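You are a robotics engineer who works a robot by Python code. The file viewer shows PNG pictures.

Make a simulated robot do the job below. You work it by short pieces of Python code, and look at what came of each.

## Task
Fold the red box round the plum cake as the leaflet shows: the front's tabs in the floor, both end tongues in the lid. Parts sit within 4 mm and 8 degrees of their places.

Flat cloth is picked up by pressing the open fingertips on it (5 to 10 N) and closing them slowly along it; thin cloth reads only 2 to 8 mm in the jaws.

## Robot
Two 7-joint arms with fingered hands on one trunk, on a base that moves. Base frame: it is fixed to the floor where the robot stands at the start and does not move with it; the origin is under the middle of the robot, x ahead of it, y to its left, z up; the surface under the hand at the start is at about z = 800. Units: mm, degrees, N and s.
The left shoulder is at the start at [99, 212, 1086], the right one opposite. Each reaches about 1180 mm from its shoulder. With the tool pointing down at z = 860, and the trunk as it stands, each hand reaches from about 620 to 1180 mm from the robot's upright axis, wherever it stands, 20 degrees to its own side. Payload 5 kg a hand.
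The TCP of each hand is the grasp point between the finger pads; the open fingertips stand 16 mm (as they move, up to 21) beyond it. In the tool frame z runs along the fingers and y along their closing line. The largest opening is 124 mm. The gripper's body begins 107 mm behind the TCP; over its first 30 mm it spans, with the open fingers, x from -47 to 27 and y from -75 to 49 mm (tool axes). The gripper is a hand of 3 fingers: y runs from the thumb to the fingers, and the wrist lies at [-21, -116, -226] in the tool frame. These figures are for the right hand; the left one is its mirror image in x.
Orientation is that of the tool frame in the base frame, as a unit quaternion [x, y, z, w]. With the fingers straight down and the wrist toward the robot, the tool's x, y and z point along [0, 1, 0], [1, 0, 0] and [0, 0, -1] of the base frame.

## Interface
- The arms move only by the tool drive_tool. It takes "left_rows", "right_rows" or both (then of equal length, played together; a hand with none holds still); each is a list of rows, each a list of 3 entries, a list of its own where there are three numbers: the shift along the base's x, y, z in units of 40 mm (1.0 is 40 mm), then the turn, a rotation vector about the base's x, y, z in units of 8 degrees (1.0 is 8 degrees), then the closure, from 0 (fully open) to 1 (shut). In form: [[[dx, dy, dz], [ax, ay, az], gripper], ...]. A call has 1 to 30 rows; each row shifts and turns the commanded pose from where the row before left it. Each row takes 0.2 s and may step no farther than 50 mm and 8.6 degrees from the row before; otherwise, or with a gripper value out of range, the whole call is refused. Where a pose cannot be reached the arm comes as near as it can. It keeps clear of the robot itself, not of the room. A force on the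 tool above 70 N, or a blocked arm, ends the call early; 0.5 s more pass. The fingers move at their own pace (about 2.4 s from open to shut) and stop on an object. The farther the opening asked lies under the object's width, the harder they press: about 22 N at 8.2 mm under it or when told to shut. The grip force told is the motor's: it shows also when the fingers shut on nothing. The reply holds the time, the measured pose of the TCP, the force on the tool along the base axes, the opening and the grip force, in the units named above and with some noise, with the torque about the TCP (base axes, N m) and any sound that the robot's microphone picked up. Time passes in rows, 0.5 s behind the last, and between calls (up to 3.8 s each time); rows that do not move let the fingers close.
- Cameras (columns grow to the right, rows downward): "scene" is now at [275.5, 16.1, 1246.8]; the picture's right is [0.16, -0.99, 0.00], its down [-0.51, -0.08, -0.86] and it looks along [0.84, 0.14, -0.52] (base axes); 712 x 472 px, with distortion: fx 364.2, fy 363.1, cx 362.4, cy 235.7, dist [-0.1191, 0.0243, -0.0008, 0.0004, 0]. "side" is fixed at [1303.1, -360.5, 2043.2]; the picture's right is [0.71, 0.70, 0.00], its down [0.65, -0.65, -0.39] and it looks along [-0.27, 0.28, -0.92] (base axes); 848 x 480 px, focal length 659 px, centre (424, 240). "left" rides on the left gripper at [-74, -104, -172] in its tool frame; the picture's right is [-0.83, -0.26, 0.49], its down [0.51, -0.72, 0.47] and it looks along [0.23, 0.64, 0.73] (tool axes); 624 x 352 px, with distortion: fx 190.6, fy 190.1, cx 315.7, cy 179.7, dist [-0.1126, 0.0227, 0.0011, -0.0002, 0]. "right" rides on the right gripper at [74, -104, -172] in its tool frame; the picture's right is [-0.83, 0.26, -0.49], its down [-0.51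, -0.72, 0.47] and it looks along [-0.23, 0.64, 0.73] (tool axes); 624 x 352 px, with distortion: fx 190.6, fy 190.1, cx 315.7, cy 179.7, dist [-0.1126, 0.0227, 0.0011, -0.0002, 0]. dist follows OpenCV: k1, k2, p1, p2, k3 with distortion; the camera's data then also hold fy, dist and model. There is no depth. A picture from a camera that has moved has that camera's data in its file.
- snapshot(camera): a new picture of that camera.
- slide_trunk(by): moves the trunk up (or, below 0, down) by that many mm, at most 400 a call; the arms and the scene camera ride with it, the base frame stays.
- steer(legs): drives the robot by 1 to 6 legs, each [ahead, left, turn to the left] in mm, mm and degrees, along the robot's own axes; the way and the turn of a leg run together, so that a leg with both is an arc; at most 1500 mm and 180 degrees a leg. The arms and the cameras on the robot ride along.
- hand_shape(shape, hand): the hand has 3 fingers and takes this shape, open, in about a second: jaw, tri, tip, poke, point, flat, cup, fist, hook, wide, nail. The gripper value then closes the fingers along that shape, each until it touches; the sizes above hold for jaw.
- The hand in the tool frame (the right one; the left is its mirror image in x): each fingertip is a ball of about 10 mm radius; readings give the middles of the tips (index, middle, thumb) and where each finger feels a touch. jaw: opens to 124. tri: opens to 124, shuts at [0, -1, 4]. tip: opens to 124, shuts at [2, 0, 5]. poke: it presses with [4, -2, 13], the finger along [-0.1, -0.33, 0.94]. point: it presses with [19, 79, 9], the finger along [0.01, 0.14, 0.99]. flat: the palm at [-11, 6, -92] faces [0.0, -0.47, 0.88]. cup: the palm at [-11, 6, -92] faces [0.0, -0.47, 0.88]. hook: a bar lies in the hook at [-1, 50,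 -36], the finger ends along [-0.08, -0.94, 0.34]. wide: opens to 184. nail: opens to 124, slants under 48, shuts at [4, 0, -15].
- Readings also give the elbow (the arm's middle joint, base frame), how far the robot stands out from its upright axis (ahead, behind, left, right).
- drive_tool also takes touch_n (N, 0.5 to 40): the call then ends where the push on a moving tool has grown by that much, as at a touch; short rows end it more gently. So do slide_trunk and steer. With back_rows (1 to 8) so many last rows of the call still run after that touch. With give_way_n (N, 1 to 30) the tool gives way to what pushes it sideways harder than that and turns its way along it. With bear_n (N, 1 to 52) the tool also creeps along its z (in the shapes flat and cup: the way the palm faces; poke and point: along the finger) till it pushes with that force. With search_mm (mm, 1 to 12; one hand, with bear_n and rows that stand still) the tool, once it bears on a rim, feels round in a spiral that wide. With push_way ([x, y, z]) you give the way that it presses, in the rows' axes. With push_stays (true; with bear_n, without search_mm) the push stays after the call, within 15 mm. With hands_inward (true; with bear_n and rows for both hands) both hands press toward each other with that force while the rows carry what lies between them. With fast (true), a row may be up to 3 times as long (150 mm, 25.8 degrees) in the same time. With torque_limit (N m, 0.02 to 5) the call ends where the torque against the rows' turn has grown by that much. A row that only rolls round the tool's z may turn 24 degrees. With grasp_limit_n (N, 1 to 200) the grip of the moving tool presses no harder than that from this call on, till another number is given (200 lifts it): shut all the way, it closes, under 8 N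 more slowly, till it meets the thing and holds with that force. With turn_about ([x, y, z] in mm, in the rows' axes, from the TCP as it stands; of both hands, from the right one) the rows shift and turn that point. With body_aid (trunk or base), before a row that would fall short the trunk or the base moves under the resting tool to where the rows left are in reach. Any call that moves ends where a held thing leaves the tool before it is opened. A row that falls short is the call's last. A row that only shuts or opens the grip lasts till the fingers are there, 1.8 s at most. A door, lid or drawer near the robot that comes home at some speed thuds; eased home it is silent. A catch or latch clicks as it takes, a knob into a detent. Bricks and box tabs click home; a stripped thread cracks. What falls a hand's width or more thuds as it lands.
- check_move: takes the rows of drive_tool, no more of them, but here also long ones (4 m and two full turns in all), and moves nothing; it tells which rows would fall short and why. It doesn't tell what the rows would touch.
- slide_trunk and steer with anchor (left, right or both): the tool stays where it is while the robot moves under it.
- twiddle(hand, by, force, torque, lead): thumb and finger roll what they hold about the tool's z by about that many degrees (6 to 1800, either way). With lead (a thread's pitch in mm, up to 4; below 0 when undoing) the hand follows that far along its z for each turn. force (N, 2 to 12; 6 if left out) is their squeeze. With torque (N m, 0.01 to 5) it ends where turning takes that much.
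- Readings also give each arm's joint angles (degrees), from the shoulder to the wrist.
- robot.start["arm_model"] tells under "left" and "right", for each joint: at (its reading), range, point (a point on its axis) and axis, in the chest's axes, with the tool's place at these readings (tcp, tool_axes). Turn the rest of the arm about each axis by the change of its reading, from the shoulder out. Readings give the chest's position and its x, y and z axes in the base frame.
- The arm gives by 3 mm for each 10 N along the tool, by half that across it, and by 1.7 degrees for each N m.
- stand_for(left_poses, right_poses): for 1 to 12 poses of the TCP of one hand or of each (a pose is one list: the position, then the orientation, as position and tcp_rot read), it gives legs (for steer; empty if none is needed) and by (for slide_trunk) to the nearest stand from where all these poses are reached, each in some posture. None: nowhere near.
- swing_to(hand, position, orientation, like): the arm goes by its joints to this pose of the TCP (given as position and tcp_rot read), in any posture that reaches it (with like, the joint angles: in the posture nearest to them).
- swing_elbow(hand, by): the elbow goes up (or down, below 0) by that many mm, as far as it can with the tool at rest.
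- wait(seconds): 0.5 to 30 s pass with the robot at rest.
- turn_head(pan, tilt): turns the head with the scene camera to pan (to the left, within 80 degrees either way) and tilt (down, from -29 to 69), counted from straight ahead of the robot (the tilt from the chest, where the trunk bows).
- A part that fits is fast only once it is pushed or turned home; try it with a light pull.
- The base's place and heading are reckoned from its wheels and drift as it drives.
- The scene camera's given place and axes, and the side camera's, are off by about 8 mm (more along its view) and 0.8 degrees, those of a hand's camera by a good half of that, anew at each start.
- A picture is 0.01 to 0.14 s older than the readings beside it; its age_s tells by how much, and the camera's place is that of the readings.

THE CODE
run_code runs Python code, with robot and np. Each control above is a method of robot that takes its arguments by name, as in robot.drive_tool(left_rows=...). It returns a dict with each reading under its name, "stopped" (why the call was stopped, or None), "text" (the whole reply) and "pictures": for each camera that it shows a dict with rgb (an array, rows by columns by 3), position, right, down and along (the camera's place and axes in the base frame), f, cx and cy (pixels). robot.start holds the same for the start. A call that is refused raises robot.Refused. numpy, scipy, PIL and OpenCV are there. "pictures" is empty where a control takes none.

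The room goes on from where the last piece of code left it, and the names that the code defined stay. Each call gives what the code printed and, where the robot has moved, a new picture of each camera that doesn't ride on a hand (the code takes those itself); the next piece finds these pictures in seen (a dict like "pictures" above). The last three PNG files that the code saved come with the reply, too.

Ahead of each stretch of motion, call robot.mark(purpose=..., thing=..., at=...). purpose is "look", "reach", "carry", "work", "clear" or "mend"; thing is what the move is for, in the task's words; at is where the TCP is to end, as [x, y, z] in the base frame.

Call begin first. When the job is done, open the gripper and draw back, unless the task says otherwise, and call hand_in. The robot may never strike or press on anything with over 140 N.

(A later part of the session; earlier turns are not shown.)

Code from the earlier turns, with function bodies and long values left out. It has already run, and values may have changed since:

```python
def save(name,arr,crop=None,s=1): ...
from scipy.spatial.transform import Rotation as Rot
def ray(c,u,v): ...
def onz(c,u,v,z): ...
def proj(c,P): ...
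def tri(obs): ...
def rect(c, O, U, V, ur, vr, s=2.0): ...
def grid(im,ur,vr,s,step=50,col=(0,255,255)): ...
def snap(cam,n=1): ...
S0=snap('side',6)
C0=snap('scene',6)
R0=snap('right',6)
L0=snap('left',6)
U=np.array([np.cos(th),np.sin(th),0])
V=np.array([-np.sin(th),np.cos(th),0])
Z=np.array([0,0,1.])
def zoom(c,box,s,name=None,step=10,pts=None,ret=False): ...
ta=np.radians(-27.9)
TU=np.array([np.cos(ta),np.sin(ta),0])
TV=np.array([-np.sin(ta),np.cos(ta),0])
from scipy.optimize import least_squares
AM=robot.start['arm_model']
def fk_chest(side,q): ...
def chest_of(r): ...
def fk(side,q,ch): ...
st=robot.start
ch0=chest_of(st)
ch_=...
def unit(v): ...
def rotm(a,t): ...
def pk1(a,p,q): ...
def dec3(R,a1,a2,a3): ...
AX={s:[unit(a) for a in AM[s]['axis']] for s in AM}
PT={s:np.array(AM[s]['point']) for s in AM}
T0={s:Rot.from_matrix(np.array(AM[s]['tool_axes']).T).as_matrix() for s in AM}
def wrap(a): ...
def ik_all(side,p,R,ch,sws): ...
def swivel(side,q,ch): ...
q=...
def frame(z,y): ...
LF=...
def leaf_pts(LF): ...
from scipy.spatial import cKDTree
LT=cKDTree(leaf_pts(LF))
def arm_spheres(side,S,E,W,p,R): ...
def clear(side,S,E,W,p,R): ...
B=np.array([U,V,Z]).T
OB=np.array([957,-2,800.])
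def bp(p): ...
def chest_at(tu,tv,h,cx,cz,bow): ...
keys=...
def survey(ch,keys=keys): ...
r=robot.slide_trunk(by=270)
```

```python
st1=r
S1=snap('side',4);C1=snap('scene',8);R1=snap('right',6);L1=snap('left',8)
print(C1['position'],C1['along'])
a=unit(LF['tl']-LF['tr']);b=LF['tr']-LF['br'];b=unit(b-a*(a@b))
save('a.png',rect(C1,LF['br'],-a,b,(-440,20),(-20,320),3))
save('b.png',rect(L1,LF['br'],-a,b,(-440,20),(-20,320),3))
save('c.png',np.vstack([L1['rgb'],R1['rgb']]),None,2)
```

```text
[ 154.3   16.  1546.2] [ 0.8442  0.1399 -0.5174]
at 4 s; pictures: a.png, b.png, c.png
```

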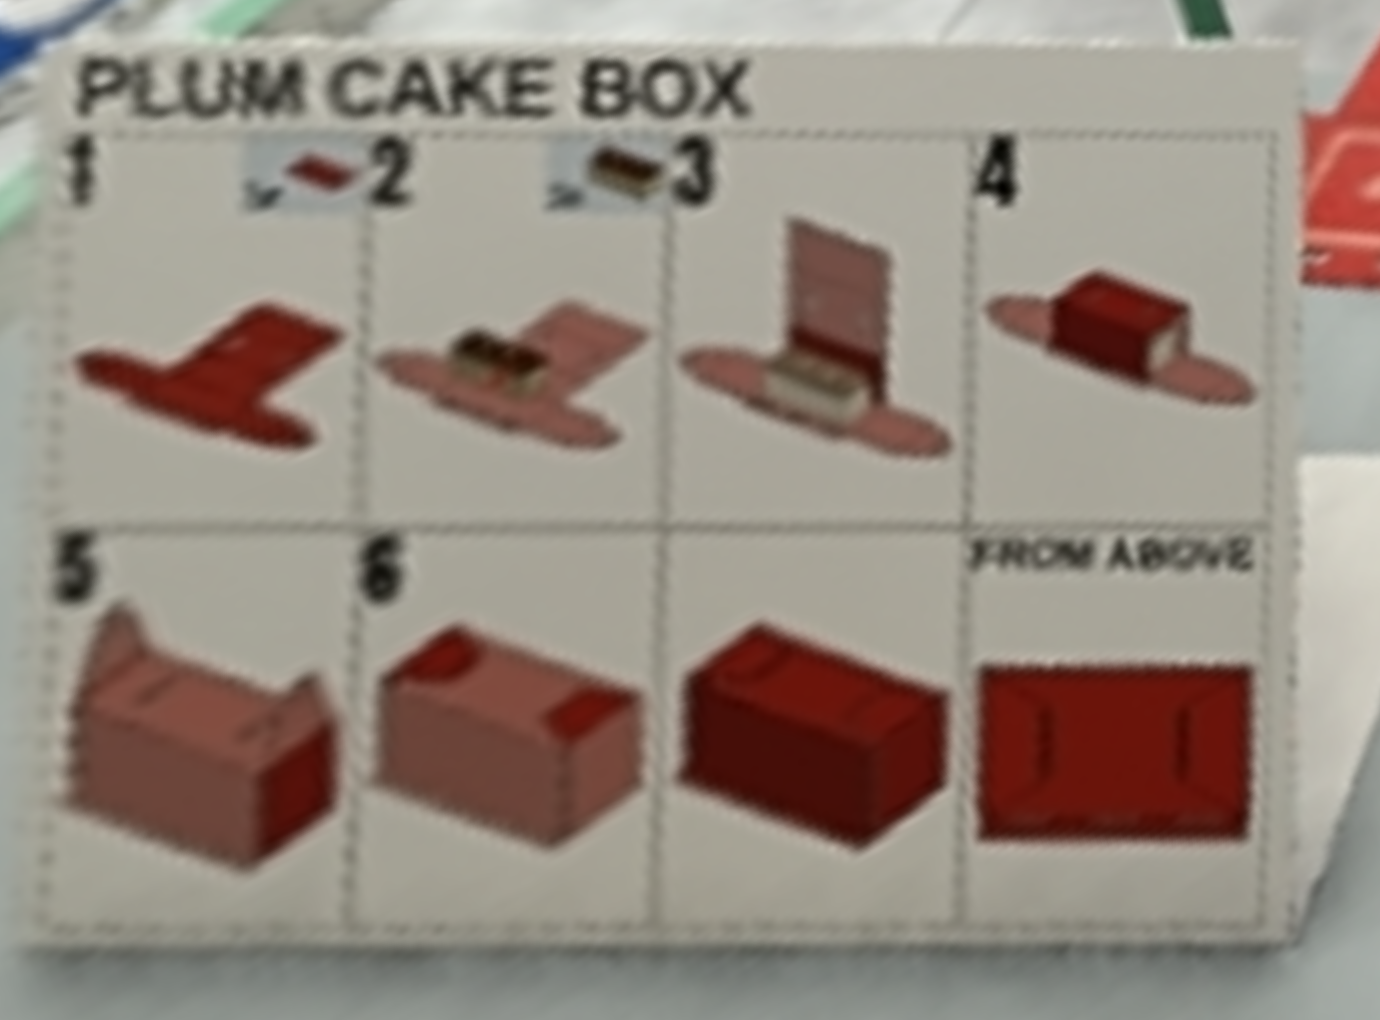

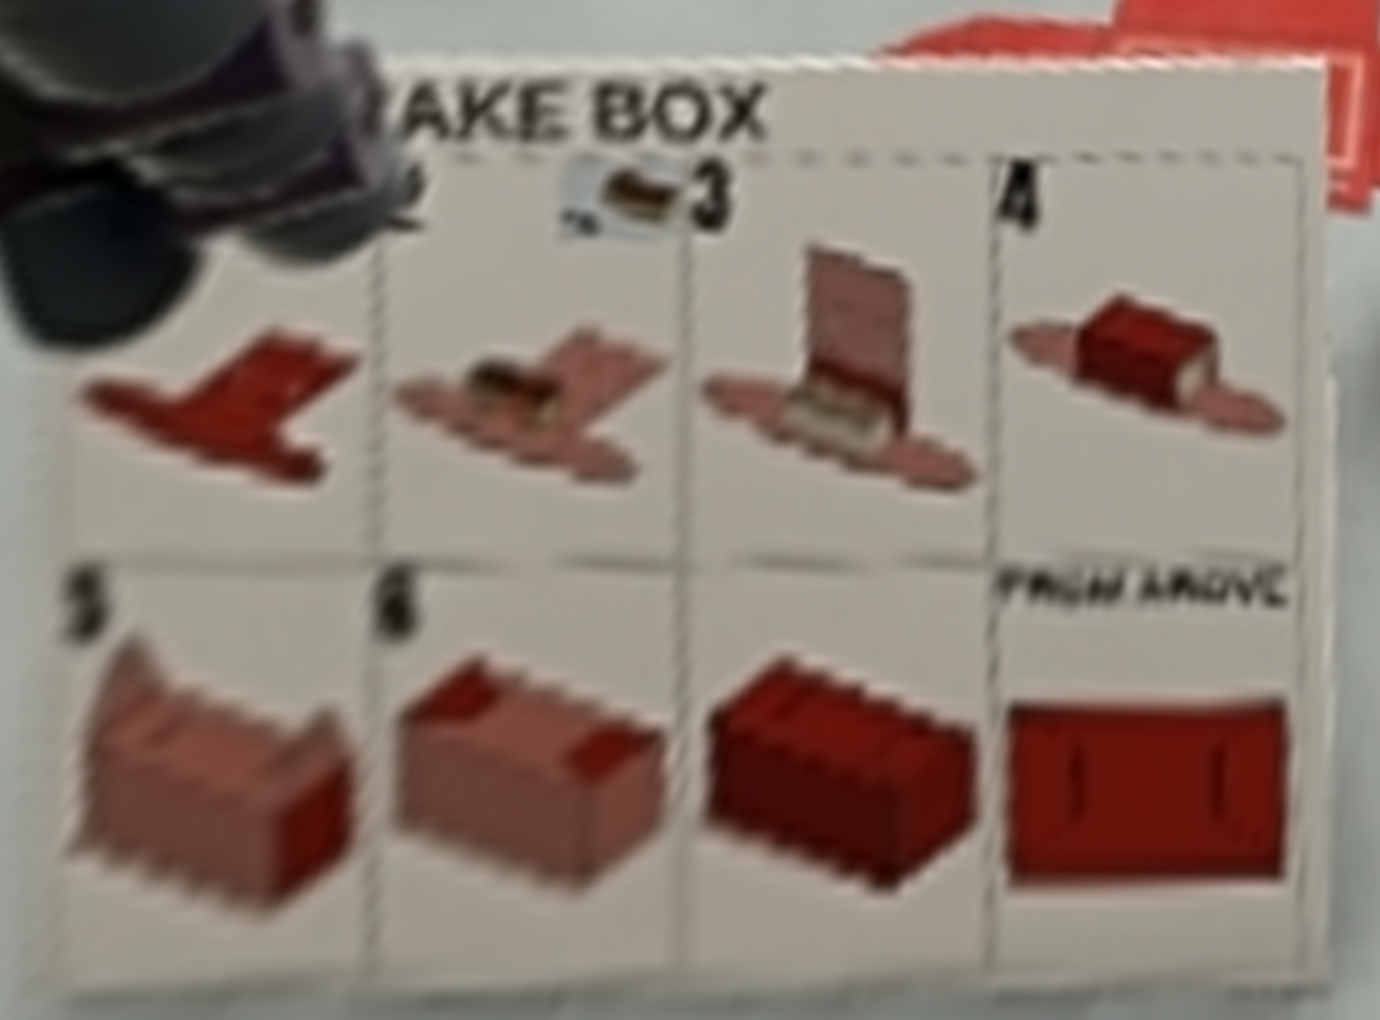

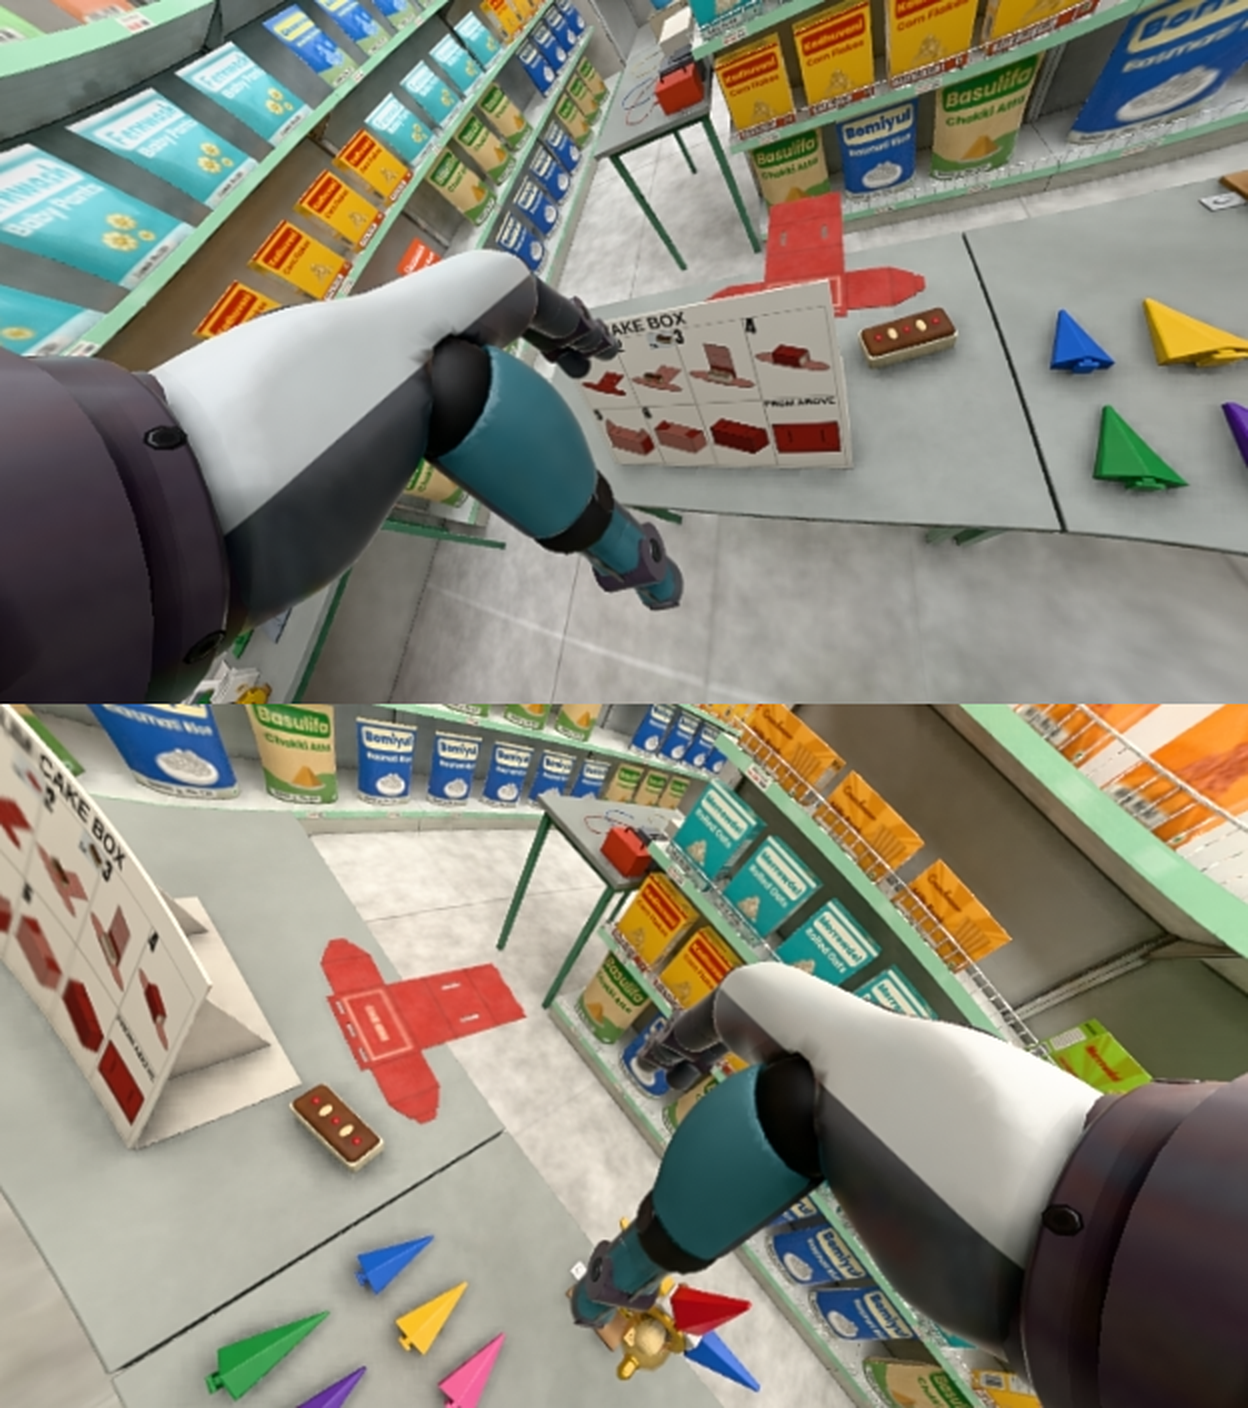

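```python
robot.mark(purpose="look",thing="red box",at=[698,-345,1288])
r=robot.turn_head(pan=0,tilt=58)
print(r['head pan, tilt'],r['stands out'])
C2=snap('scene',4);print(C2['position'],C2['along'])
for px,y in (((232,68),110),((177,108),-110)):
    rr=ray(S0,*px);print((S0['position']+rr*(y-S0['position'][1])/rr[1]).round(0))
print(onz(C2,356,470,0))
for a in ((220,430,0,3,1365,11.5),(220,350,0,3,1365,11.5)):
    print(a);survey(chest_at(*a))
```

```text
[0.1, 57.9] [792.0, 260.0, 666.0, 707.0]
[1.2910e+02 1.0000e-01 1.5051e+03] [ 5.314e-01  8.000e-04 -8.471e-01]
[ 36. 110. 442.]
[ 128. -110.  561.]
[73.07829562 23.29823538  0.        ]
(220, 430, 0, 3, 1365, 11.5)
r cake  +:   -: 30(30) 45(30) 60(30) 75(30) 90(30) 105(30) 120(30)
r place12  +: 60(7) 75(20) 90(29) 105(33) 120(33) 135(33)  -: 60(7) 75(20) 90(29) 105(33) 120(33) 135(33)
r placefar  +: 60(80) 75(80) 90(80) 105(80) 120(80) 135(80)  -: 60(80) 75(80) 90(80) 105(80) 120(80) 135(80)
r placeV  +: 30(76) 45(80) 60(80) 75(80) 90(80) 105(80) 120(80) 135(80)  -: 30(76) 45(80) 60(80) 75(80) 90(80) 105(80) 120(80)
r s1a  +: 30(9) 45(9) 60(9) 75(9) 90(9) 105(9) 120(9) 135(9)  -: 30(9) 45(9) 60(9) 75(9) 90(9) 105(9) 135(9)
r s1b  +: 30(67) 45(99) 60(131) 75(131) 105(131) 120(131)  -: 30(67) 45(99) 60(131) 75(131) 90(131) 105(131) 120(131)
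r s2a  +: 30(146) 45(169) 60(169) 75(169) 90(169) 105(169) 120(169) 135(169)  -: 30(146) 45(169) 60(169) 75(169)
r s2b  +: 30(65) 45(88) 60(88) 75(88) 90(88) 105(88) 120(88) 135(88)  -: 30(65) 45(88) 60(88) 75(88) 90(88) 105(88) 135(88)
r s2c  +: 30(58) 45(76) 60(76) 90(76) 105(76) 120(76)  -: 30(58) 45(76) 60(76) 75(76) 90(76) 105(76) 120(76)
r nail  +: 30(58) 45(58) 60(58) 75(58) 90(58) 105(58) 120(58) 135(58)  -: 30(58) 45(58) 60(58) 75(58) 90(58) 105(58) 120(58)
r nailU  +: 75(58) 90(58) 105(58) 120(58)  -: 30(58) 45(58) 60(58) 75(58) 90(58) 105(58) 120(58)
r rolled  +: 60(88) 75(89) 90(89) 105(89) 120(89) 135(89)  -: 60(88) 75(89) 90(89) 105(89) 120(89) 135(89)
l s1a  +: 120(16) 135(38)  -: 
l s1a2  +:   -: 
l s1b  +: 120(14)  -: 120(14)
l nail  +: 90(17) 105(41) 120(58) 135(58)  -: 90(17) 105(41) 120(58)
l nailU  +: 90(23) 105(58) 120(58) 135(58)  -: 90(23) 105(58) 120(58) 135(58)
l rolled  +: 75(19) 90(79) 105(96) 120(96) 135(96)  -: 75(19) 90(79) 105(96) 120(96) 135(96)
l lid  +: 90(53) 105(96) 120(98) 135(98)  -: 90(53) 105(96) 120(98)
l far  +: 105(43) 120(72) 135(73)  -: 105(43) 135(73)
(220, 350, 0, 3, 1365, 11.5)
r cake  +:   -: 30(30) 45(30) 60(30) 75(30) 90(30) 105(30) 120(30)
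r place12  +: 45(3) 60(16) 75(27) 90(32) 105(33) 120(33) 135(33)  -: 45(3) 60(16) 75(27) 90(32) 105(33) 120(33) 135(33)
r placefar  +: 45(72) 60(80) 75(80) 90(80) 105(80) 120(80) 135(80)  -: 45(72) 60(80) 75(80) 90(80) 105(80) 120(80) 135(80)
r placeV  +: 30(80) 45(80) 60(80) 75(80) 90(80) 105(80) 120(80) 135(80)  -: 30(80) 45(80) 60(80) 75(80) 90(80) 105(80) 120(80)
r s1a  +: 30(9) 45(9) 60(9) 75(9) 90(9) 105(9) 120(9) 135(9)  -: 30(9) 45(9) 60(9) 75(9) 90(9) 105(9) 135(9)
r s1b  +: 30(55) 45(91) 60(131) 75(131) 105(131) 120(131) 135(131)  -: 30(55) 45(91) 60(131) 75(131) 90(131) 105(131) 120(131) 135(131)
r s2a  +: 30(146) 45(169) 60(169) 75(169) 90(169) 105(169) 120(169) 135(169)  -: 30(146) 45(169) 60(169) 75(169)
r s2b  +: 30(61) 45(88) 60(88) 75(88) 90(88) 105(88) 120(88) 135(88)  -: 30(61) 45(88) 60(88) 75(88) 90(88) 105(88) 135(88)
r s2c  +: 30(55) 45(76) 90(76) 105(76) 120(76)  -: 30(55) 45(76) 60(76) 75(76) 90(76) 105(76) 120(76)
r nail  +: 30(58) 45(58) 60(58) 75(58) 90(58) 105(58) 120(58) 135(58)  -: 30(58) 45(58) 60(58) 75(58) 90(58) 105(58) 120(58)
r nailU  +: 75(58) 90(58) 105(58) 120(58) 135(58)  -: 30(56) 45(58) 60(58) 75(58) 90(58) 105(58) 120(58) 135(58)
r rolled  +: 60(89) 75(89) 90(89) 105(89) 120(89) 135(89)  -: 60(89) 75(89) 90(89) 105(89) 120(89) 135(89)
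l s1a  +: 120(4) 135(23)  -: 
l s1a2  +:   -: 
l s1b  +: 120(4) 150(36)  -: 120(4) 150(36)
l nail  +: 105(23) 120(50) 135(58)  -: 105(23) 120(50)
l nailU  +: 90(15) 105(58) 120(58) 135(58)  -: 90(15) 105(58) 120(58) 135(58)
l rolled  +: 75(14) 90(70) 105(96) 120(96) 135(96)  -: 75(14) 90(70) 105(96) 120(96) 135(96)
l lid  +: 90(44) 105(86) 120(98) 135(98)  -: 90(44) 105(86) 120(98)
l far  +: 105(33) 120(65) 135(73)  -: 105(33) 135(73)
at 5 s; pictures: scene, side
```

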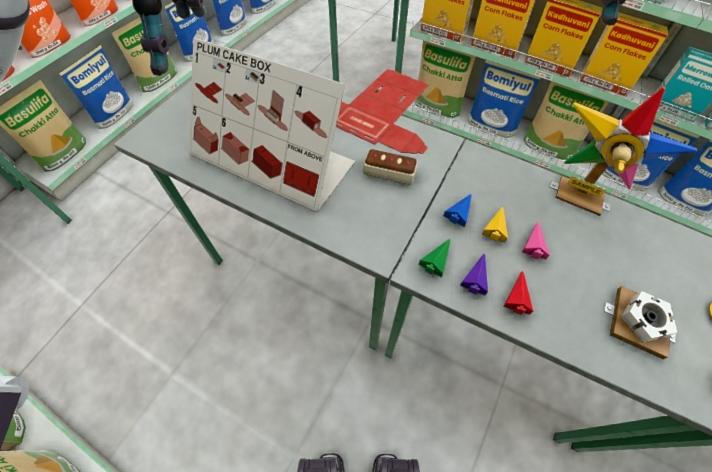

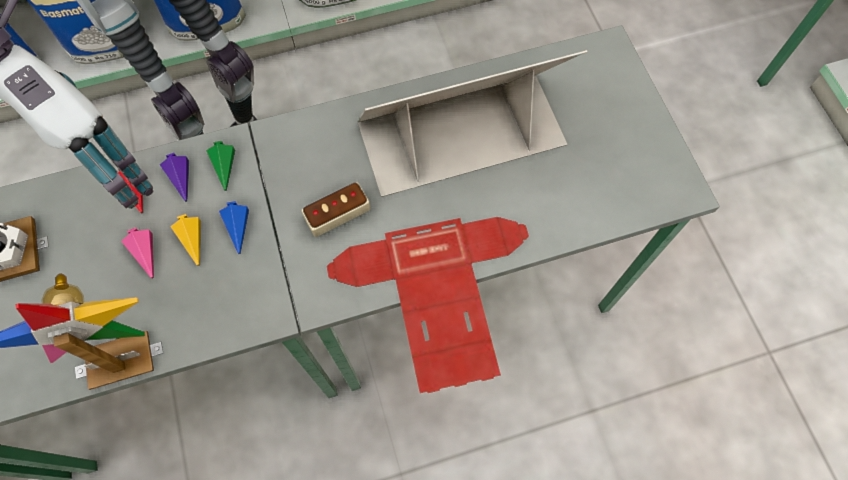

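```python
chP=chest_at(250,380,0,3,1365,11.5)
def side_pose(phi,gam):
    f=np.radians(phi);g=np.radians(gam);d=np.array([np.cos(f),0,np.sin(f)]);n=np.array([-np.sin(f),0,np.cos(f)])
    return np.cos(g)*np.array([0,1,0])+np.sin(g)*d,n
def show(s,n,p,z,y,sws=(60,90,120),ch=None):
    ch=ch or chP
    P=bp(p);R=B@frame(z,y);S=ch[0]+ch[1]@PT[s][1]
    print(s[0],n)
    for sw,q,mg,E,W in ik_all(s,P,R,ch,sws):
        if q[1]<100 or 1: print('    ',sw,q.round().astype(int),np.round(clear(s,S,E,W,P,R)))
for k in keys:
    if k[0]=='right' and k[1] in('cake','place12','placefar','placeV','s1a','nail','nailU','rolled'): show(*k,sws=(80,))
for phi,gam,p in ((90,-30,[44,-67,200]),(90,0,[44,-67,200]),(135,0,[25,-67,185]),(180,0,[0,-67,160]),(225,0,[-40,-67,120]),(260,15,[-45,-67,80])):
    show('right',(phi,gam),p,*side_pose(phi,gam),sws=(60,85))
for k in keys:
    if k[0]=='left' and k[1] in('nail','nailU','rolled','lid','far'): show(*k,sws=(115,))
```

```text
r cake
     80 [ 57  51 -89 130  10 -72  78] [31. 78.]
r place12
     80 [ 74  24 -93 102  36 -80  90] [31. 71.]
     80 [  74   24  -93  102 -144   80  -90] [31. 71.]
r placefar
     80 [  77   11  -89   66  101  -95 -120] [132.  80.]
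     80 [ 77  11 -89  66 -79  95  60] [132.  80.]
r placeV
     80 [ 71  31 -87  94  80 -46 -29] [108.  80.]
     80 [  71   31  -87   94 -100   46  151] [108.  80.]
r s1a
     80 [ 62  32 -77  64 122 -47  94] [293.  10.]
     80 [ 62  32 -77  64 -58  47 -86] [293.  10.]
r nail
     80 [ 58  49 -72  98  88 -51 -50] [233.  58.]
     80 [ 58  49 -72  98 -92  51 130] [233.  58.]
r nailU
     80 [ 59  47 -83 115  16 -73  83] [83. 58.]
     80 [  59   47  -83  115 -164   73  -97] [83. 58.]
r rolled
     80 [ 79  24 -88  94  66 -98 -14] [89. 97.]
     80 [  79   24  -88   94 -114   98  166] [89. 97.]
r (90, -30)
     60 [  62   32  -54   81  122  -92 -156] [169. 201.]
     60 [ 62  32 -54  81 -58  92  24] [169. 201.]
     85 [  80   37  -84   81  142  -79 -167] [169. 201.]
     85 [ 80  37 -84  81 -38  79  13] [169. 201.]
r (90, 0)
     60 [ 56  31 -53  72 -39  92  -4] [182. 108.]
     85 [ 72  36 -83  72 162 -85 163] [182. 108.]
     85 [ 72  36 -83  72 -18  85 -17] [182. 108.]
r (135, 0)
     60 [ 52  38 -50  90 116 -79 151] [189. 128.]
     60 [ 52  38 -50  90 -64  79 -29] [189. 128.]
     85 [ 72  45 -82  90 137 -64 140] [189. 128.]
     85 [ 72  45 -82  90 -43  64 -40] [189. 128.]
r (180, 0)
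     60 [ 40  43 -46 108  88 -57 131] [178.  88.]
     60 [ 40  43 -46 108 -92  57 -49] [178.  88.]
     85 [ 66  52 -81 108 103 -36 128] [178.  88.]
     85 [ 66  52 -81 108 -77  36 -52] [178.  88.]
r (225, 0)
     60 [ 24  45 -45 115  58 -26 109] [148.  56.]
     60 [  24   45  -45  115 -122   26  -71] [148.  56.]
     85 [ 52  54 -81 115  16 -11 165] [148.  56.]
     85 [  52   54  -81  115 -164   11  -15] [148.  56.]
r (260, 15)
     60 [ 22  43 -47 111  42 -13  83] [135.  52.]
     60 [  22   43  -47  111 -138   13  -97] [135.  52.]
     85 [ 48  52 -82 111 133  14   7] [135.  52.]
l nail
     115 [  92   51 -119   86  134  -43  -91] [55. 58.]
     115 [  92   51 -119   86  -46   43   89] [55. 58.]
l nailU
     115 [  93   33 -119   74  114  -87 -150] [101.  58.]
     115 [  93   33 -119   74  -66   87   30] [101.  58.]
l rolled
     115 [ 105   31 -124  100   82  -70  -24] [99. 97.]
     115 [ 105   31 -124  100  -98   70  156] [99. 97.]
l lid
     115 [ 103   38 -124   99  126  -31  -64] [ 99. 138.]
     115 [ 103   38 -124   99  -54   31  116] [ 99. 138.]
l far
     115 [  93   24 -125   88  -11   20   77] [72. 74.]
at 5 s; pictures: none, as the robot has not moved
```

```python
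cu=B.T@np.array([.962,-.273,0]);cv=np.cross([0,0,1],cu);pc=B.T@(np.array([759,-72,828])-OB)
for t in (35,45):
    c,s=np.cos(np.radians(t)),np.sin(np.radians(t))
    show('right',('cake',t),pc,s*cv-c*Z,cu,sws=(50,70,90))
    show('right',('place',t),[0,0,30],[0,s,-c],[1,0,0],sws=(50,70,90))
tgt=250*TU+380*TV;print(tgt,np.degrees(ta))
```

```text
r ('cake', 35)
     50 [  4  40 -23 123  45 -48  33] [133.  63.]
     50 [   4   40  -23  123 -135   48 -147] [133.  63.]
     70 [ 18  54 -44 123  38 -36  53] [133.  63.]
     70 [  18   54  -44  123 -142   36 -127] [133.  63.]
     90 [ 46  62 -79 123  21 -27  84] [133.  63.]
     90 [  46   62  -79  123 -159   27  -97] [133.  63.]
r ('place', 35)
     50 [ 36  31 -56 110  13 -53  82] [32. 65.]
     70 [ 54  37 -79 110  10 -49 104] [32. 65.]
     90 [  73   37 -103  110    6  -47  126] [32. 65.]
r ('cake', 45)
     50 [  2  38 -19 119  60 -44  24] [163.  53.]
     50 [   2   38  -19  119 -120   44 -156] [163.  53.]
     70 [ 13  53 -39 119  56 -28  39] [163.  53.]
     70 [  13   53  -39  119 -124   28 -141] [163.  53.]
     90 [ 39  63 -72 119  34 -15  74] [163.  53.]
     90 [  39   63  -72  119 -146   15 -106] [163.  53.]
r ('place', 45)
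     50 [ 32  33 -54 108  16 -41  84] [60. 55.]
     70 [ 50  39 -76 108   6 -37 110] [60. 55.]
     90 [  70   39 -102  108   -5  -37  138] [60. 55.]
[398.75473694 218.84848587   0.        ] -27.9
at 5 s; pictures: none, as the robot has not moved
```

```python
robot.mark(purpose="reach",thing="plum cake",at=[854,-413,1288])
r=robot.steer(legs=[[336,318,-27.8]])
print(r['text'])
```

```text
time: 9.1
left_position: [1032.5, 184.7, 1269.9]
left_tcp_rot: [0.851, 0.525, 0.001, -0.001]
left_contact_force: [-0.6, 1.0, 0.0]
left_wrist_torque: [0.01, 0.05, 0.02]
left_opening: 124.1
left_gripper_force: 0.0
left_shape: jaw
left_fingertips: [[-9.2, 70.5, 3.8], [16.0, 70.7, 4.8], [-0.3, -72.0, 2.6]]
left_joint angles: [68.9, 50.6, -29.5, 127.4, 57.8, -108.6, 49.1]
left_elbow: [923.8, 597.0, 1218.7]
right_position: [865.4, -394.4, 1291.5]
right_tcp_rot: [0.851, 0.525, 0.0, 0.0]
right_contact_force: [0.5, -0.7, -0.4]
right_wrist_torque: [0.02, -0.03, -0.03]
right_opening: 123.8
right_gripper_force: 0.1
right_shape: jaw
right_fingertips: [[9.1, 71.5, 4.4], [-15.3, 71.6, 5.1], [0.2, -71.5, 2.1]]
right_joint angles: [83.9, 59.8, -47.3, 107.8, -115.3, 90.4, -142.0]
right_elbow: [373.7, -447.2, 1304.4]
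trunk travel left (down, up): [-544.0, 20.0]
robot x, y, heading: [399.6, 225.3, -26.4]
stands out: [792.0, 260.0, 665.0, 707.0]
chest position: [397.6, 226.3, 1364.7]
chest axes: [[0.8765, -0.4387, -0.1982], [0.4476, 0.8943, 0.0001], [0.1772, -0.0888, 0.9802]]
head pan, tilt: [0.1, 57.9]
at 9 s; pictures: scene, side
```

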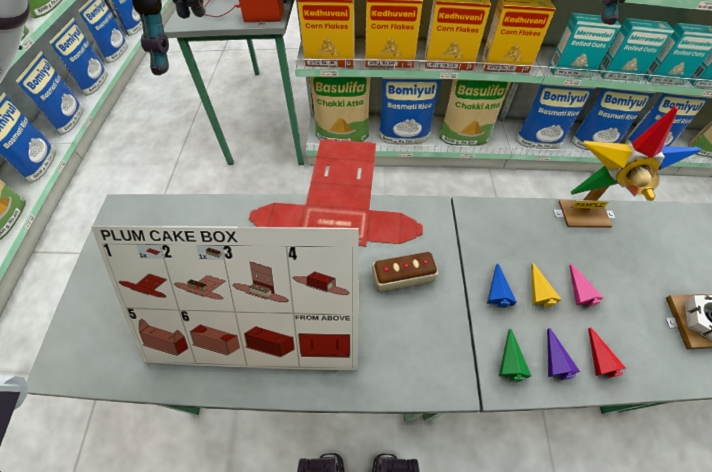

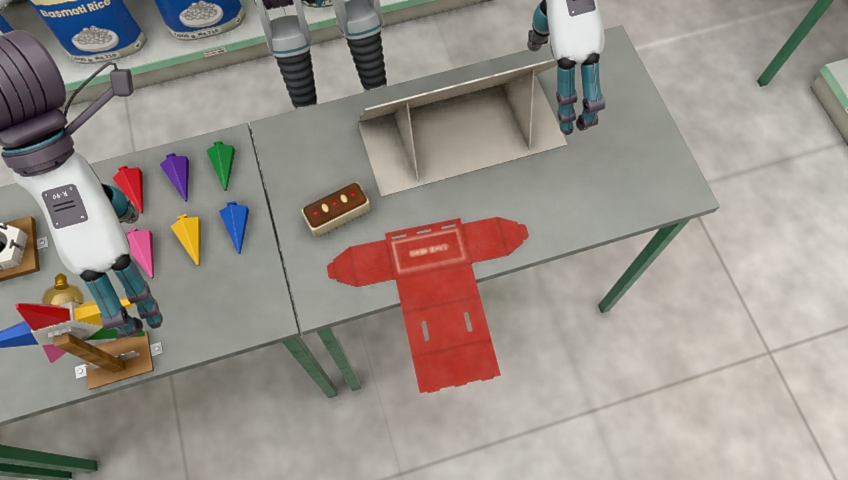

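```python
from scipy.ndimage import map_coordinates, gaussian_filter
S3=snap('side',6);C3=snap('scene',8);R3=snap('right',8);L3=snap('left',8)
stD=r
views=[]   # dict(c,cam,pre,name)
for c,cam,pre,n in ((S0,'side',0,'S0'),(C0,'scene',1,'C0'),(R0,'right',1,'R0'),(L0,'left',1,'L0'),(C1,'scene',1,'C1'),(R1,'right',1,'R1'),(L1,'left',1,'L1'),(C2,'scene',1,'C2'),(C3,'scene',0,'C3'),(R3,'right',0,'R3'),(L3,'left',0,'L3')):
    views.append(dict(c=c,cam=cam,pre=pre,name=n))
PAR=dict(bx=957.,by=-2.,bth=-32.9,tz=800.,th=2.5,a=44.,lip=58.5,b=79.,c=77.5,end=274.5,wa=44.,s1=155.,s2=192.,s3=207.5,f2=23.,t2=18.,t3=13.,sl0=140.,sl1=180.,sv0=38.5,sv1=46.5,dx=0.,dy=0.,dth=0.)
for cam in ('side','scene','left','right'):
    for k in ('tx','ty','tz','rx','ry','rz'): PAR[cam+k]=0.
def cal(c,cam,P=None,pre=0,ex=None):
    P=P or PAR
    M=np.array([c['right'],c['down'],c['along']]).T;u_,s_,vt=np.linalg.svd(M);M=u_@vt
    p=np.array(c['position'])+M@np.array([P[cam+'tx'],P[cam+'ty'],P[cam+'tz']])
    M=M@Rot.from_rotvec(np.radians([P[cam+'rx'],P[cam+'ry'],P[cam+'rz']])).as_matrix()
    if pre:
        Rz=rotm(Z,np.radians(P['dth']));o=np.array([400,225,0.]);p=o+Rz@(p-o)+[P['dx'],P['dy'],0];M=Rz@M
    if ex is not None:
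        p=p+ex[:3];M=Rot.from_rotvec(np.radians(ex[3:])).as_matrix()@M
    d=dict(c);d.update(position=p,right=M[:,0],down=M[:,1],along=M[:,2]);return d
def boxframe(P=None):
    P=P or PAR
    return np.array([P['bx'],P['by'],P['tz']]),rotm(Z,np.radians(P['bth']))
def outline(P):
    g=lambda *k:[P[x] for x in k]
    a,lip,b,c,end,wa,s1,s2,s3,f2,t2,t3=g('a','lip','b','c','end','wa','s1','s2','s3','f2','t2','t3')
    E=[]  # edges, material on the left when walking p->q (for +v half; mirrored after)
    half=[((end,68),(end,c)),((end,16),(end,38)),((end,c),(100,c)),((100,c),(wa+3,c)),((wa,b+3),(wa,s1)),((wa,s1),(f2,s2)),((t2,s2+4),(t3,s3)),((t3,s3),(-t3,s3)),((-t3,s3),(-t2,s2+4)),((-f2,s2),(-wa,s1)),((-wa,s1),(-wa,b+3)),((-wa-2,b),(-lip,b)),((-lip,b),(-lip,0)),
      ((P['sl1'],P['sv0']),(P['sl0'],P['sv0'])),((P['sl0'],P['sv1']),(P['sl1'],P['sv1'])),((P['sl0'],P['sv0']),(P['sl0'],P['sv1'])),((P['sl1'],P['sv1']),(P['sl1'],P['sv0']))]
    for p,q in half:
        E.append((p,q));E.append(((q[0],-q[1]),(p[0],-p[1])))
    return np.array(E,float)
E0=outline(PAR);SAMP=[]
for i,(p,q) in enumerate(E0):
    L=np.linalg.norm(q-p);n=max(1,int((L-4)/5))
    for t in (np.linspace(4/L,1-4/L,n) if n>1 else [.5]): SAMP.append((i,t))
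SI=np.array([s[0] for s in SAMP]);STt=np.array([s[1] for s in SAMP])
def flat_pts(P,c):
    E=outline(P);o,Rb=boxframe(P);p=E[SI,0];q=E[SI,1];x=p+(q-p)*STt[:,None];t=q-p;t/=np.linalg.norm(t,axis=1)[:,None]
    n=np.stack([t[:,1],-t[:,0],0*t[:,0]],1)@Rb.T;T=np.c_[t,0*t[:,0]]@Rb.T
    X=o+np.c_[x,0*x[:,0]]@Rb.T
    vis=((c['position']-X)*n).sum(1)>0
    X=X+np.where(vis,0,P['th'])[:,None]*Z
    return X,T,n
def redness(c):
    if 'red' not in c:
        f=c['rgb'].astype(float);c['red']=f[...,0]-f[...,1]
    return c['red']
def find_edges(v,P,rng=4):
    c=cal(v['c'],v['cam'],P,v['pre'],v.get('ex'));X,T,n=flat_pts(P,c);x=proj(c,X);t=proj(c,X+T)-x;t/=np.linalg.norm(t,axis=1)[:,None]
    m=np.stack([t[:,1],-t[:,0]],1);m*=np.sign(((proj(c,X+n)-x)*m).sum(1))[:,None]
    f=v['c']['rgb'].astype(float);red=f[...,0]-f[...,1];ds=np.arange(-rng-2,rng+2.01,.25)
    pr=x[:,None,:]+ds[None,:,None]*m[:,None,:];val=map_coordinates(red,[pr[...,1],pr[...,0]],order=1,cval=-500)
    out=[]
    for i in range(len(x)):
        y=val[i]
        if y.min()<-100: continue
        gr=y[:-8]-y[8:];j=np.argmax(gr-np.abs(ds[4:-4])*3)
        if gr[j]<55 or j==0 or j==len(gr)-1: continue
        lo=max(0,j-3);hi=min(len(y),j+12);seg=y[lo:hi]
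        if seg.max()<85 or seg.min()>45: continue
        g=np.clip(seg[:-1]-seg[1:],0,None)**2;d=(g*(ds[lo:hi-1]+.125)).sum()/g.sum()
        out.append((i,*(x[i]+d*m[i]),*m[i]))
    v['edges']=np.array(out).reshape(-1,5)
# point features
feat={'c0':[('C0',434.5,283.6),('S0',352.2,193.3),('R0',137,136.5),('L0',436,101.7)],'c1':[('C0',458,290),('S0',333.4,202.5),('R0',152,152),('L0',457,94)],'c2':[('C0',482.5,297),('S0',314.5,212),('R0',167.7,168),('L0',479,85.6)]}
save('a.png',np.vstack([L3['rgb'],R3['rgb']]),None,2)
ur=(-260,320);vr=(-330,230);o,Rb=boxframe()
ims=[grid(rect(v['c'],o,Rb[:,0],Rb[:,1],ur,vr,.7),ur,vr,.7,100) for v in views]
ims.append(ims[0]*0)
save('b.png',np.vstack([np.hstack(ims[i:i+4]) for i in (0,4,8)]))
```

```text
at 9 s; pictures: a.png, b.png
```

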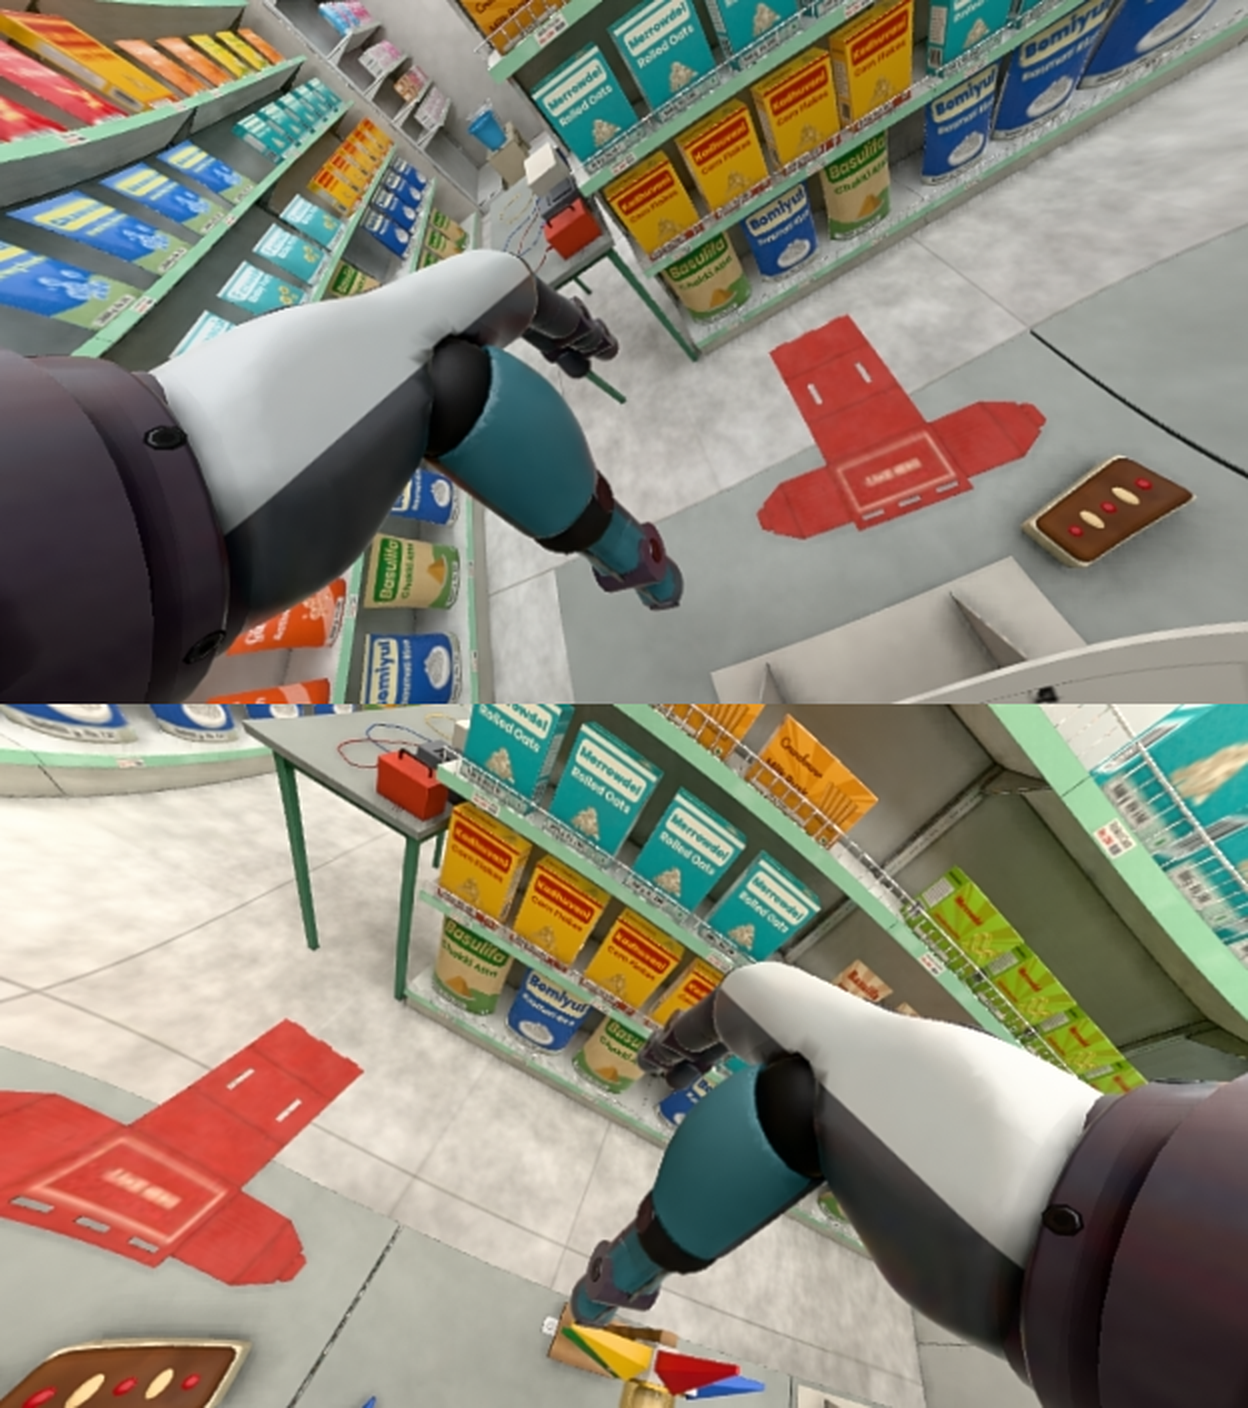

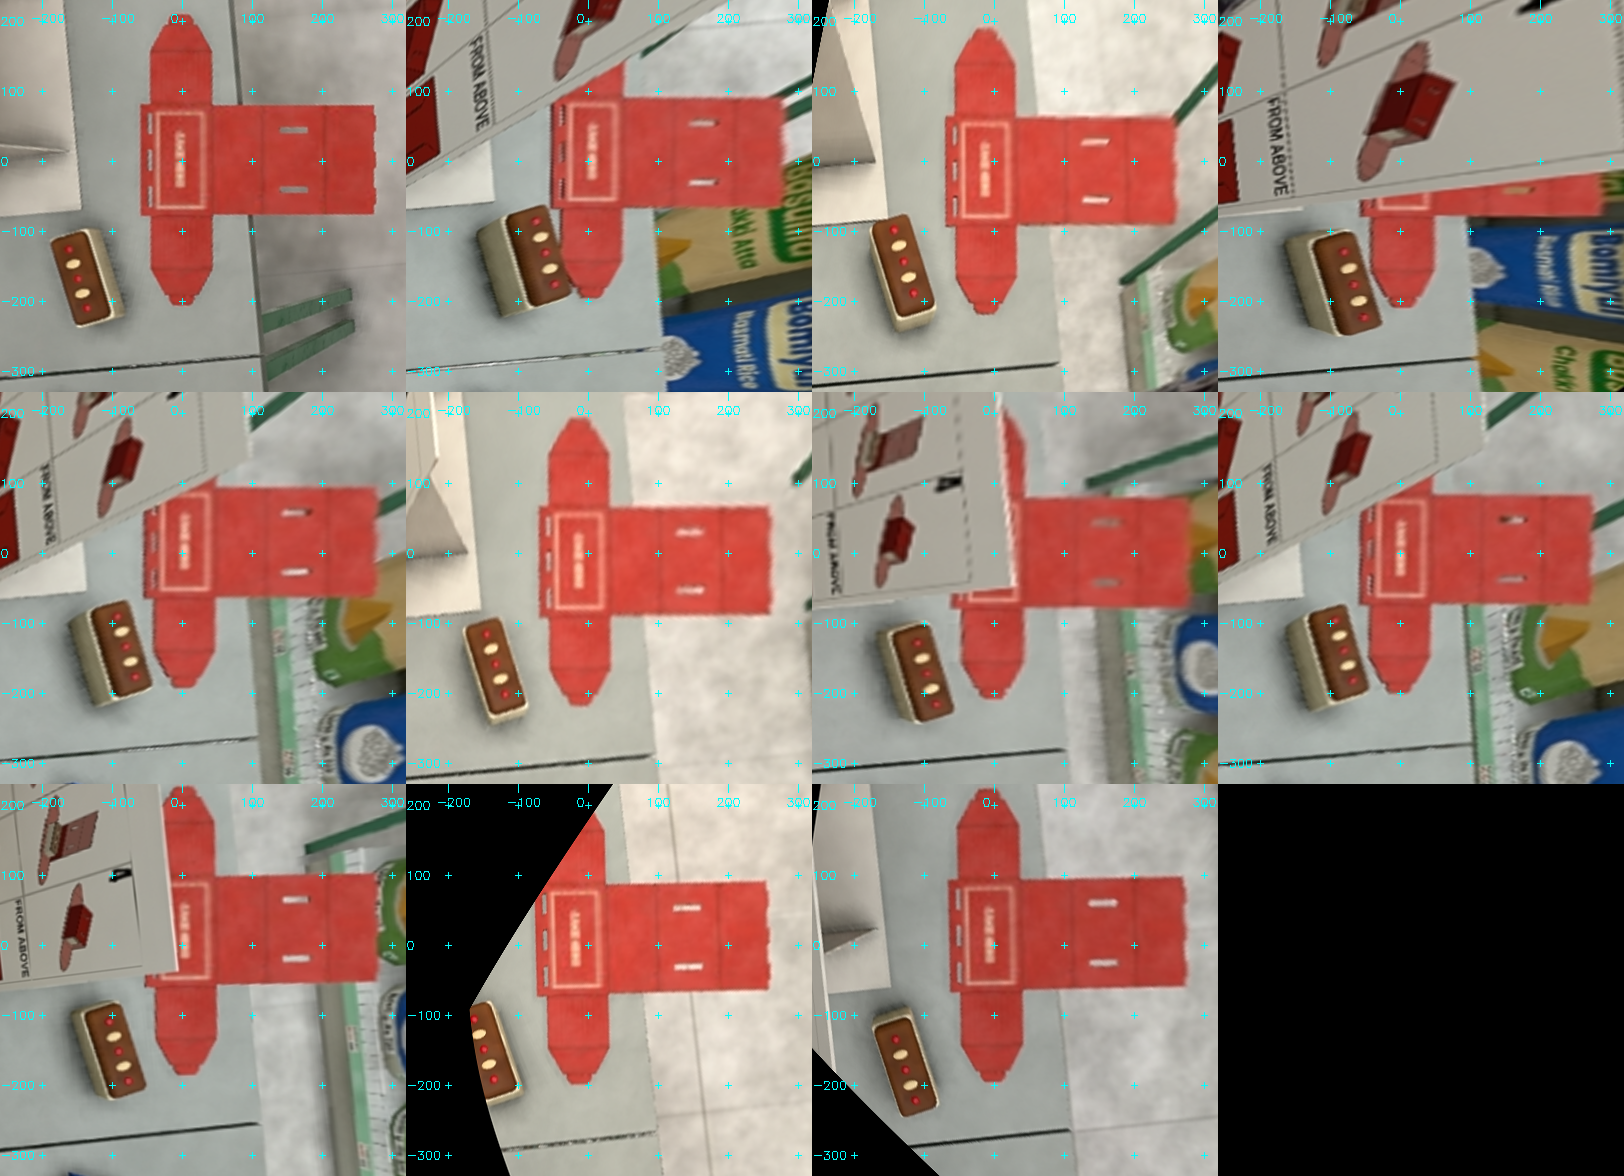

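```python
def init_view(v,P):
    v['ex']=np.zeros(6);c=cal(v['c'],v['cam'],P,v['pre']);X,T,n=flat_pts(P,c);f=v['c']['rgb'].astype(float);red=np.clip(f[...,0]-f[...,1],0,110);o,Rb=boxframe(P);best=None
    for du in range(-28,29,2):
        for dv in range(-28,29,2):
            d=Rb@[du,dv,0];a=proj(c,X+d-3*n);b=proj(c,X+d+3*n)
            s=(map_coordinates(red,a[:,::-1].T,order=1)-map_coordinates(red,b[:,::-1].T,order=1)).sum()
            if best is None or s>best[0]: best=(s,d)
    v['ex'][:3]=-best[1]
def almonds(v,P,guess):
    c=cal(v['c'],v['cam'],P,v['pre'],v.get('ex'));f=v['c']['rgb'].astype(float);out={}
    for k,X in guess.items():
        x=proj(c,X);rad=max(3.,np.linalg.norm(proj(c,X+c['right']*12)-x))
        yy,xx=np.mgrid[:f.shape[0],:f.shape[1]]
        if not(rad<x[0]<f.shape[1]-rad and rad<x[1]<f.shape[0]-rad): continue
        for it in range(4):
            m=(xx-x[0])**2+(yy-x[1])**2<rad**2;g=f[...,1];w=np.clip(g-(g[m].max()+np.percentile(g[m],20))/2,0,None)*m
            x=np.array([(w*xx).sum(),(w*yy).sum()])/w.sum()
        out[k]=x
    return out
PTS={'a0':np.array([765.3,-51.7,851.]),'a1':np.array([753.8,-92,851.])}
for k in PTS:
    for i,n in enumerate('xyz'): PAR[k+n]=PTS[k][i]
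def gp(P,k): return np.array([P[k+'x'],P[k+'y'],P[k+'z']])
for v in views:
    init_view(v,PAR);find_edges(v,PAR,3);v['pts']=almonds(v,PAR,PTS) if v['name']!='R3' else {}
PRI={}
for cam,(a,b) in dict(side=(15,1.0),scene=(6,.6),left=(3.5,.4),right=(3.5,.4)).items():
    for k in 'xyz': PRI[cam+'t'+k]=(0,a);PRI[cam+'r'+k]=(0,b)
PRI.update(tz=(800,3),th=(2.5,1),dx=(0,15),dy=(0,15),dth=(0,1.5))
EXTRA=[]
def ba(free,sig_ex=(0.5,0.06),verbose=True,vs=None):
    vs=vs or views
    x0=np.r_[[PAR[k] for k in free],np.zeros(6*len(vs))]
    def one(v,P,ex):
        c=cal(v['c'],v['cam'],P,v['pre'],ex);out=[]
        e=v.get('edges')
        if e is not None and len(e):
            X,T,n=flat_pts(P,c);x=proj(c,X[e[:,0].astype(int)]);out.append(((x-e[:,1:3])*e[:,3:5]).sum(1)/0.6)
        for k,u in v.get('pts',{}).items(): out.append((proj(c,gp(P,k))-u)/0.3)
        out.append(ex/np.repeat(sig_ex,3));return np.concatenate(out)
    def res(x,parts=False):
        P=dict(PAR);P.update(zip(free,x));ex=x[len(free):].reshape(-1,6)
        o=[one(v,P,e) for v,e in zip(vs,ex)]+[np.array([(P[k]-m)/s for k,(m,s) in PRI.items()]+[y for f in EXTRA for y in f(P)])]
        return o if parts else np.concatenate(o)
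    def jac(x):
        parts=res(x,True);r0=np.concatenate(parts);J=np.zeros((len(r0),len(x)));off=np.cumsum([0]+[len(p) for p in parts])
        for i in range(len(free)):
            y=x.copy();y[i]+=1e-3;J[:,i]=(res(y)-r0)/1e-3
        for k in range(6):
            y=x.copy();y[len(free)+k::6]+=1e-3;d=(res(y)-r0)/1e-3
            for j in range(len(vs)): J[off[j]:off[j+1],len(free)+6*j+k]=d[off[j]:off[j+1]]
        return J
    s=least_squares(res,x0,jac,loss='soft_l1',f_scale=1.5,max_nfev=30,x_scale='jac')
    PAR.update(zip(free,s.x));sd=np.sqrt(np.diag(np.linalg.pinv(s.jac.T@s.jac)))
    for v,e,p in zip(vs,s.x[len(free):].reshape(-1,6),res(s.x,True)):
        v['ex']=e
        if verbose: print(v['name'],len(p),'rms %.2f'%np.sqrt((p**2).mean()),e.round(2))
    if verbose: print(', '.join('%s %.2f±%.2f'%(k,PAR[k],d) for k,d in zip(free,sd)))
FREE=[k for k in PAR if k!='a']
ba(FREE,verbose=False)
for v in views: find_edges(v,PAR,1.5)
ba(FREE)
```

```text
S0 248 rms 0.20 [ 0.01  0.02 -0.   -0.    0.    0.  ]
C0 177 rms 0.18 [ 0.03  0.05  0.02  0.01 -0.01  0.01]
R0 217 rms 0.13 [ 0.07  0.19  0.18  0.03 -0.02  0.03]
L0 100 rms 0.24 [-0.2   0.03 -0.15  0.02  0.04  0.03]
C1 165 rms 0.15 [-0.04 -0.03 -0.01 -0.01 -0.01 -0.01]
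R1 216 rms 0.17 [-0.12 -0.1   0.04 -0.    0.02 -0.04]
L1 163 rms 0.20 [ 0.22 -0.24  0.1  -0.05 -0.03 -0.02]
C2 157 rms 0.13 [ 0.04  0.1  -0.02  0.02  0.    0.01]
C3 194 rms 0.26 [-0.14 -0.06  0.03 -0.01  0.02 -0.02]
R3 209 rms 0.14 [ 0.06 -0.11 -0.18 -0.03  0.    0.  ]
L3 232 rms 0.16 [ 0.07  0.15 -0.03  0.02 -0.02 -0.01]
bx 958.31±2.70, by 13.17±2.55, bth -31.92±0.14, tz 800.69±2.14, th 0.02±0.35, lip 58.18±0.20, b 79.84±0.47, c 77.82±0.22, end 274.64±0.77, wa 43.89±0.15, s1 155.17±0.66, s2 194.92±84.72, s3 126.20±127.69, f2 22.04±46.85, t2 -479.99±120.51, t3 694.90±120.51, sl0 140.44±0.90, sl1 180.20±0.88, sv0 37.43±0.24, sv1 47.17±0.26, dx 1.09±1.76, dy 4.20±1.60, dth 1.18±0.07, sidetx 23.67±6.30, sidety -6.63±7.15, sidetz 4.33±3.41, siderx 0.03±0.30, sidery -0.60±0.25, siderz -0.75±0.15, scenetx -2.00±2.86, scenety 8.40±2.52, scenetz -13.72±2.02, scenerx -0.07±0.08, scenery 0.53±0.13, scenerz -0.29±0.11, lefttx 4.26±2.73, leftty 0.25±2.29, lefttz 2.97±2.05, leftrx -0.05±0.12, leftry 0.04±0.14, leftrz 0.10±0.14, righttx 1.37±2.62, rightty -4.49±2.73, righttz 0.57±1.88, rightrx 0.16±0.11, rightry 0.26±0.11, rightrz 0.47±0.13, a0x 770.67±2.67, a0y -43.25±2.49, a0z 848.64±2.08, a1x 759.80±2.68, a1y -83.80±2.51, a1z 848.68±2.08
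at 9 s; pictures: none, as the robot has not moved
```

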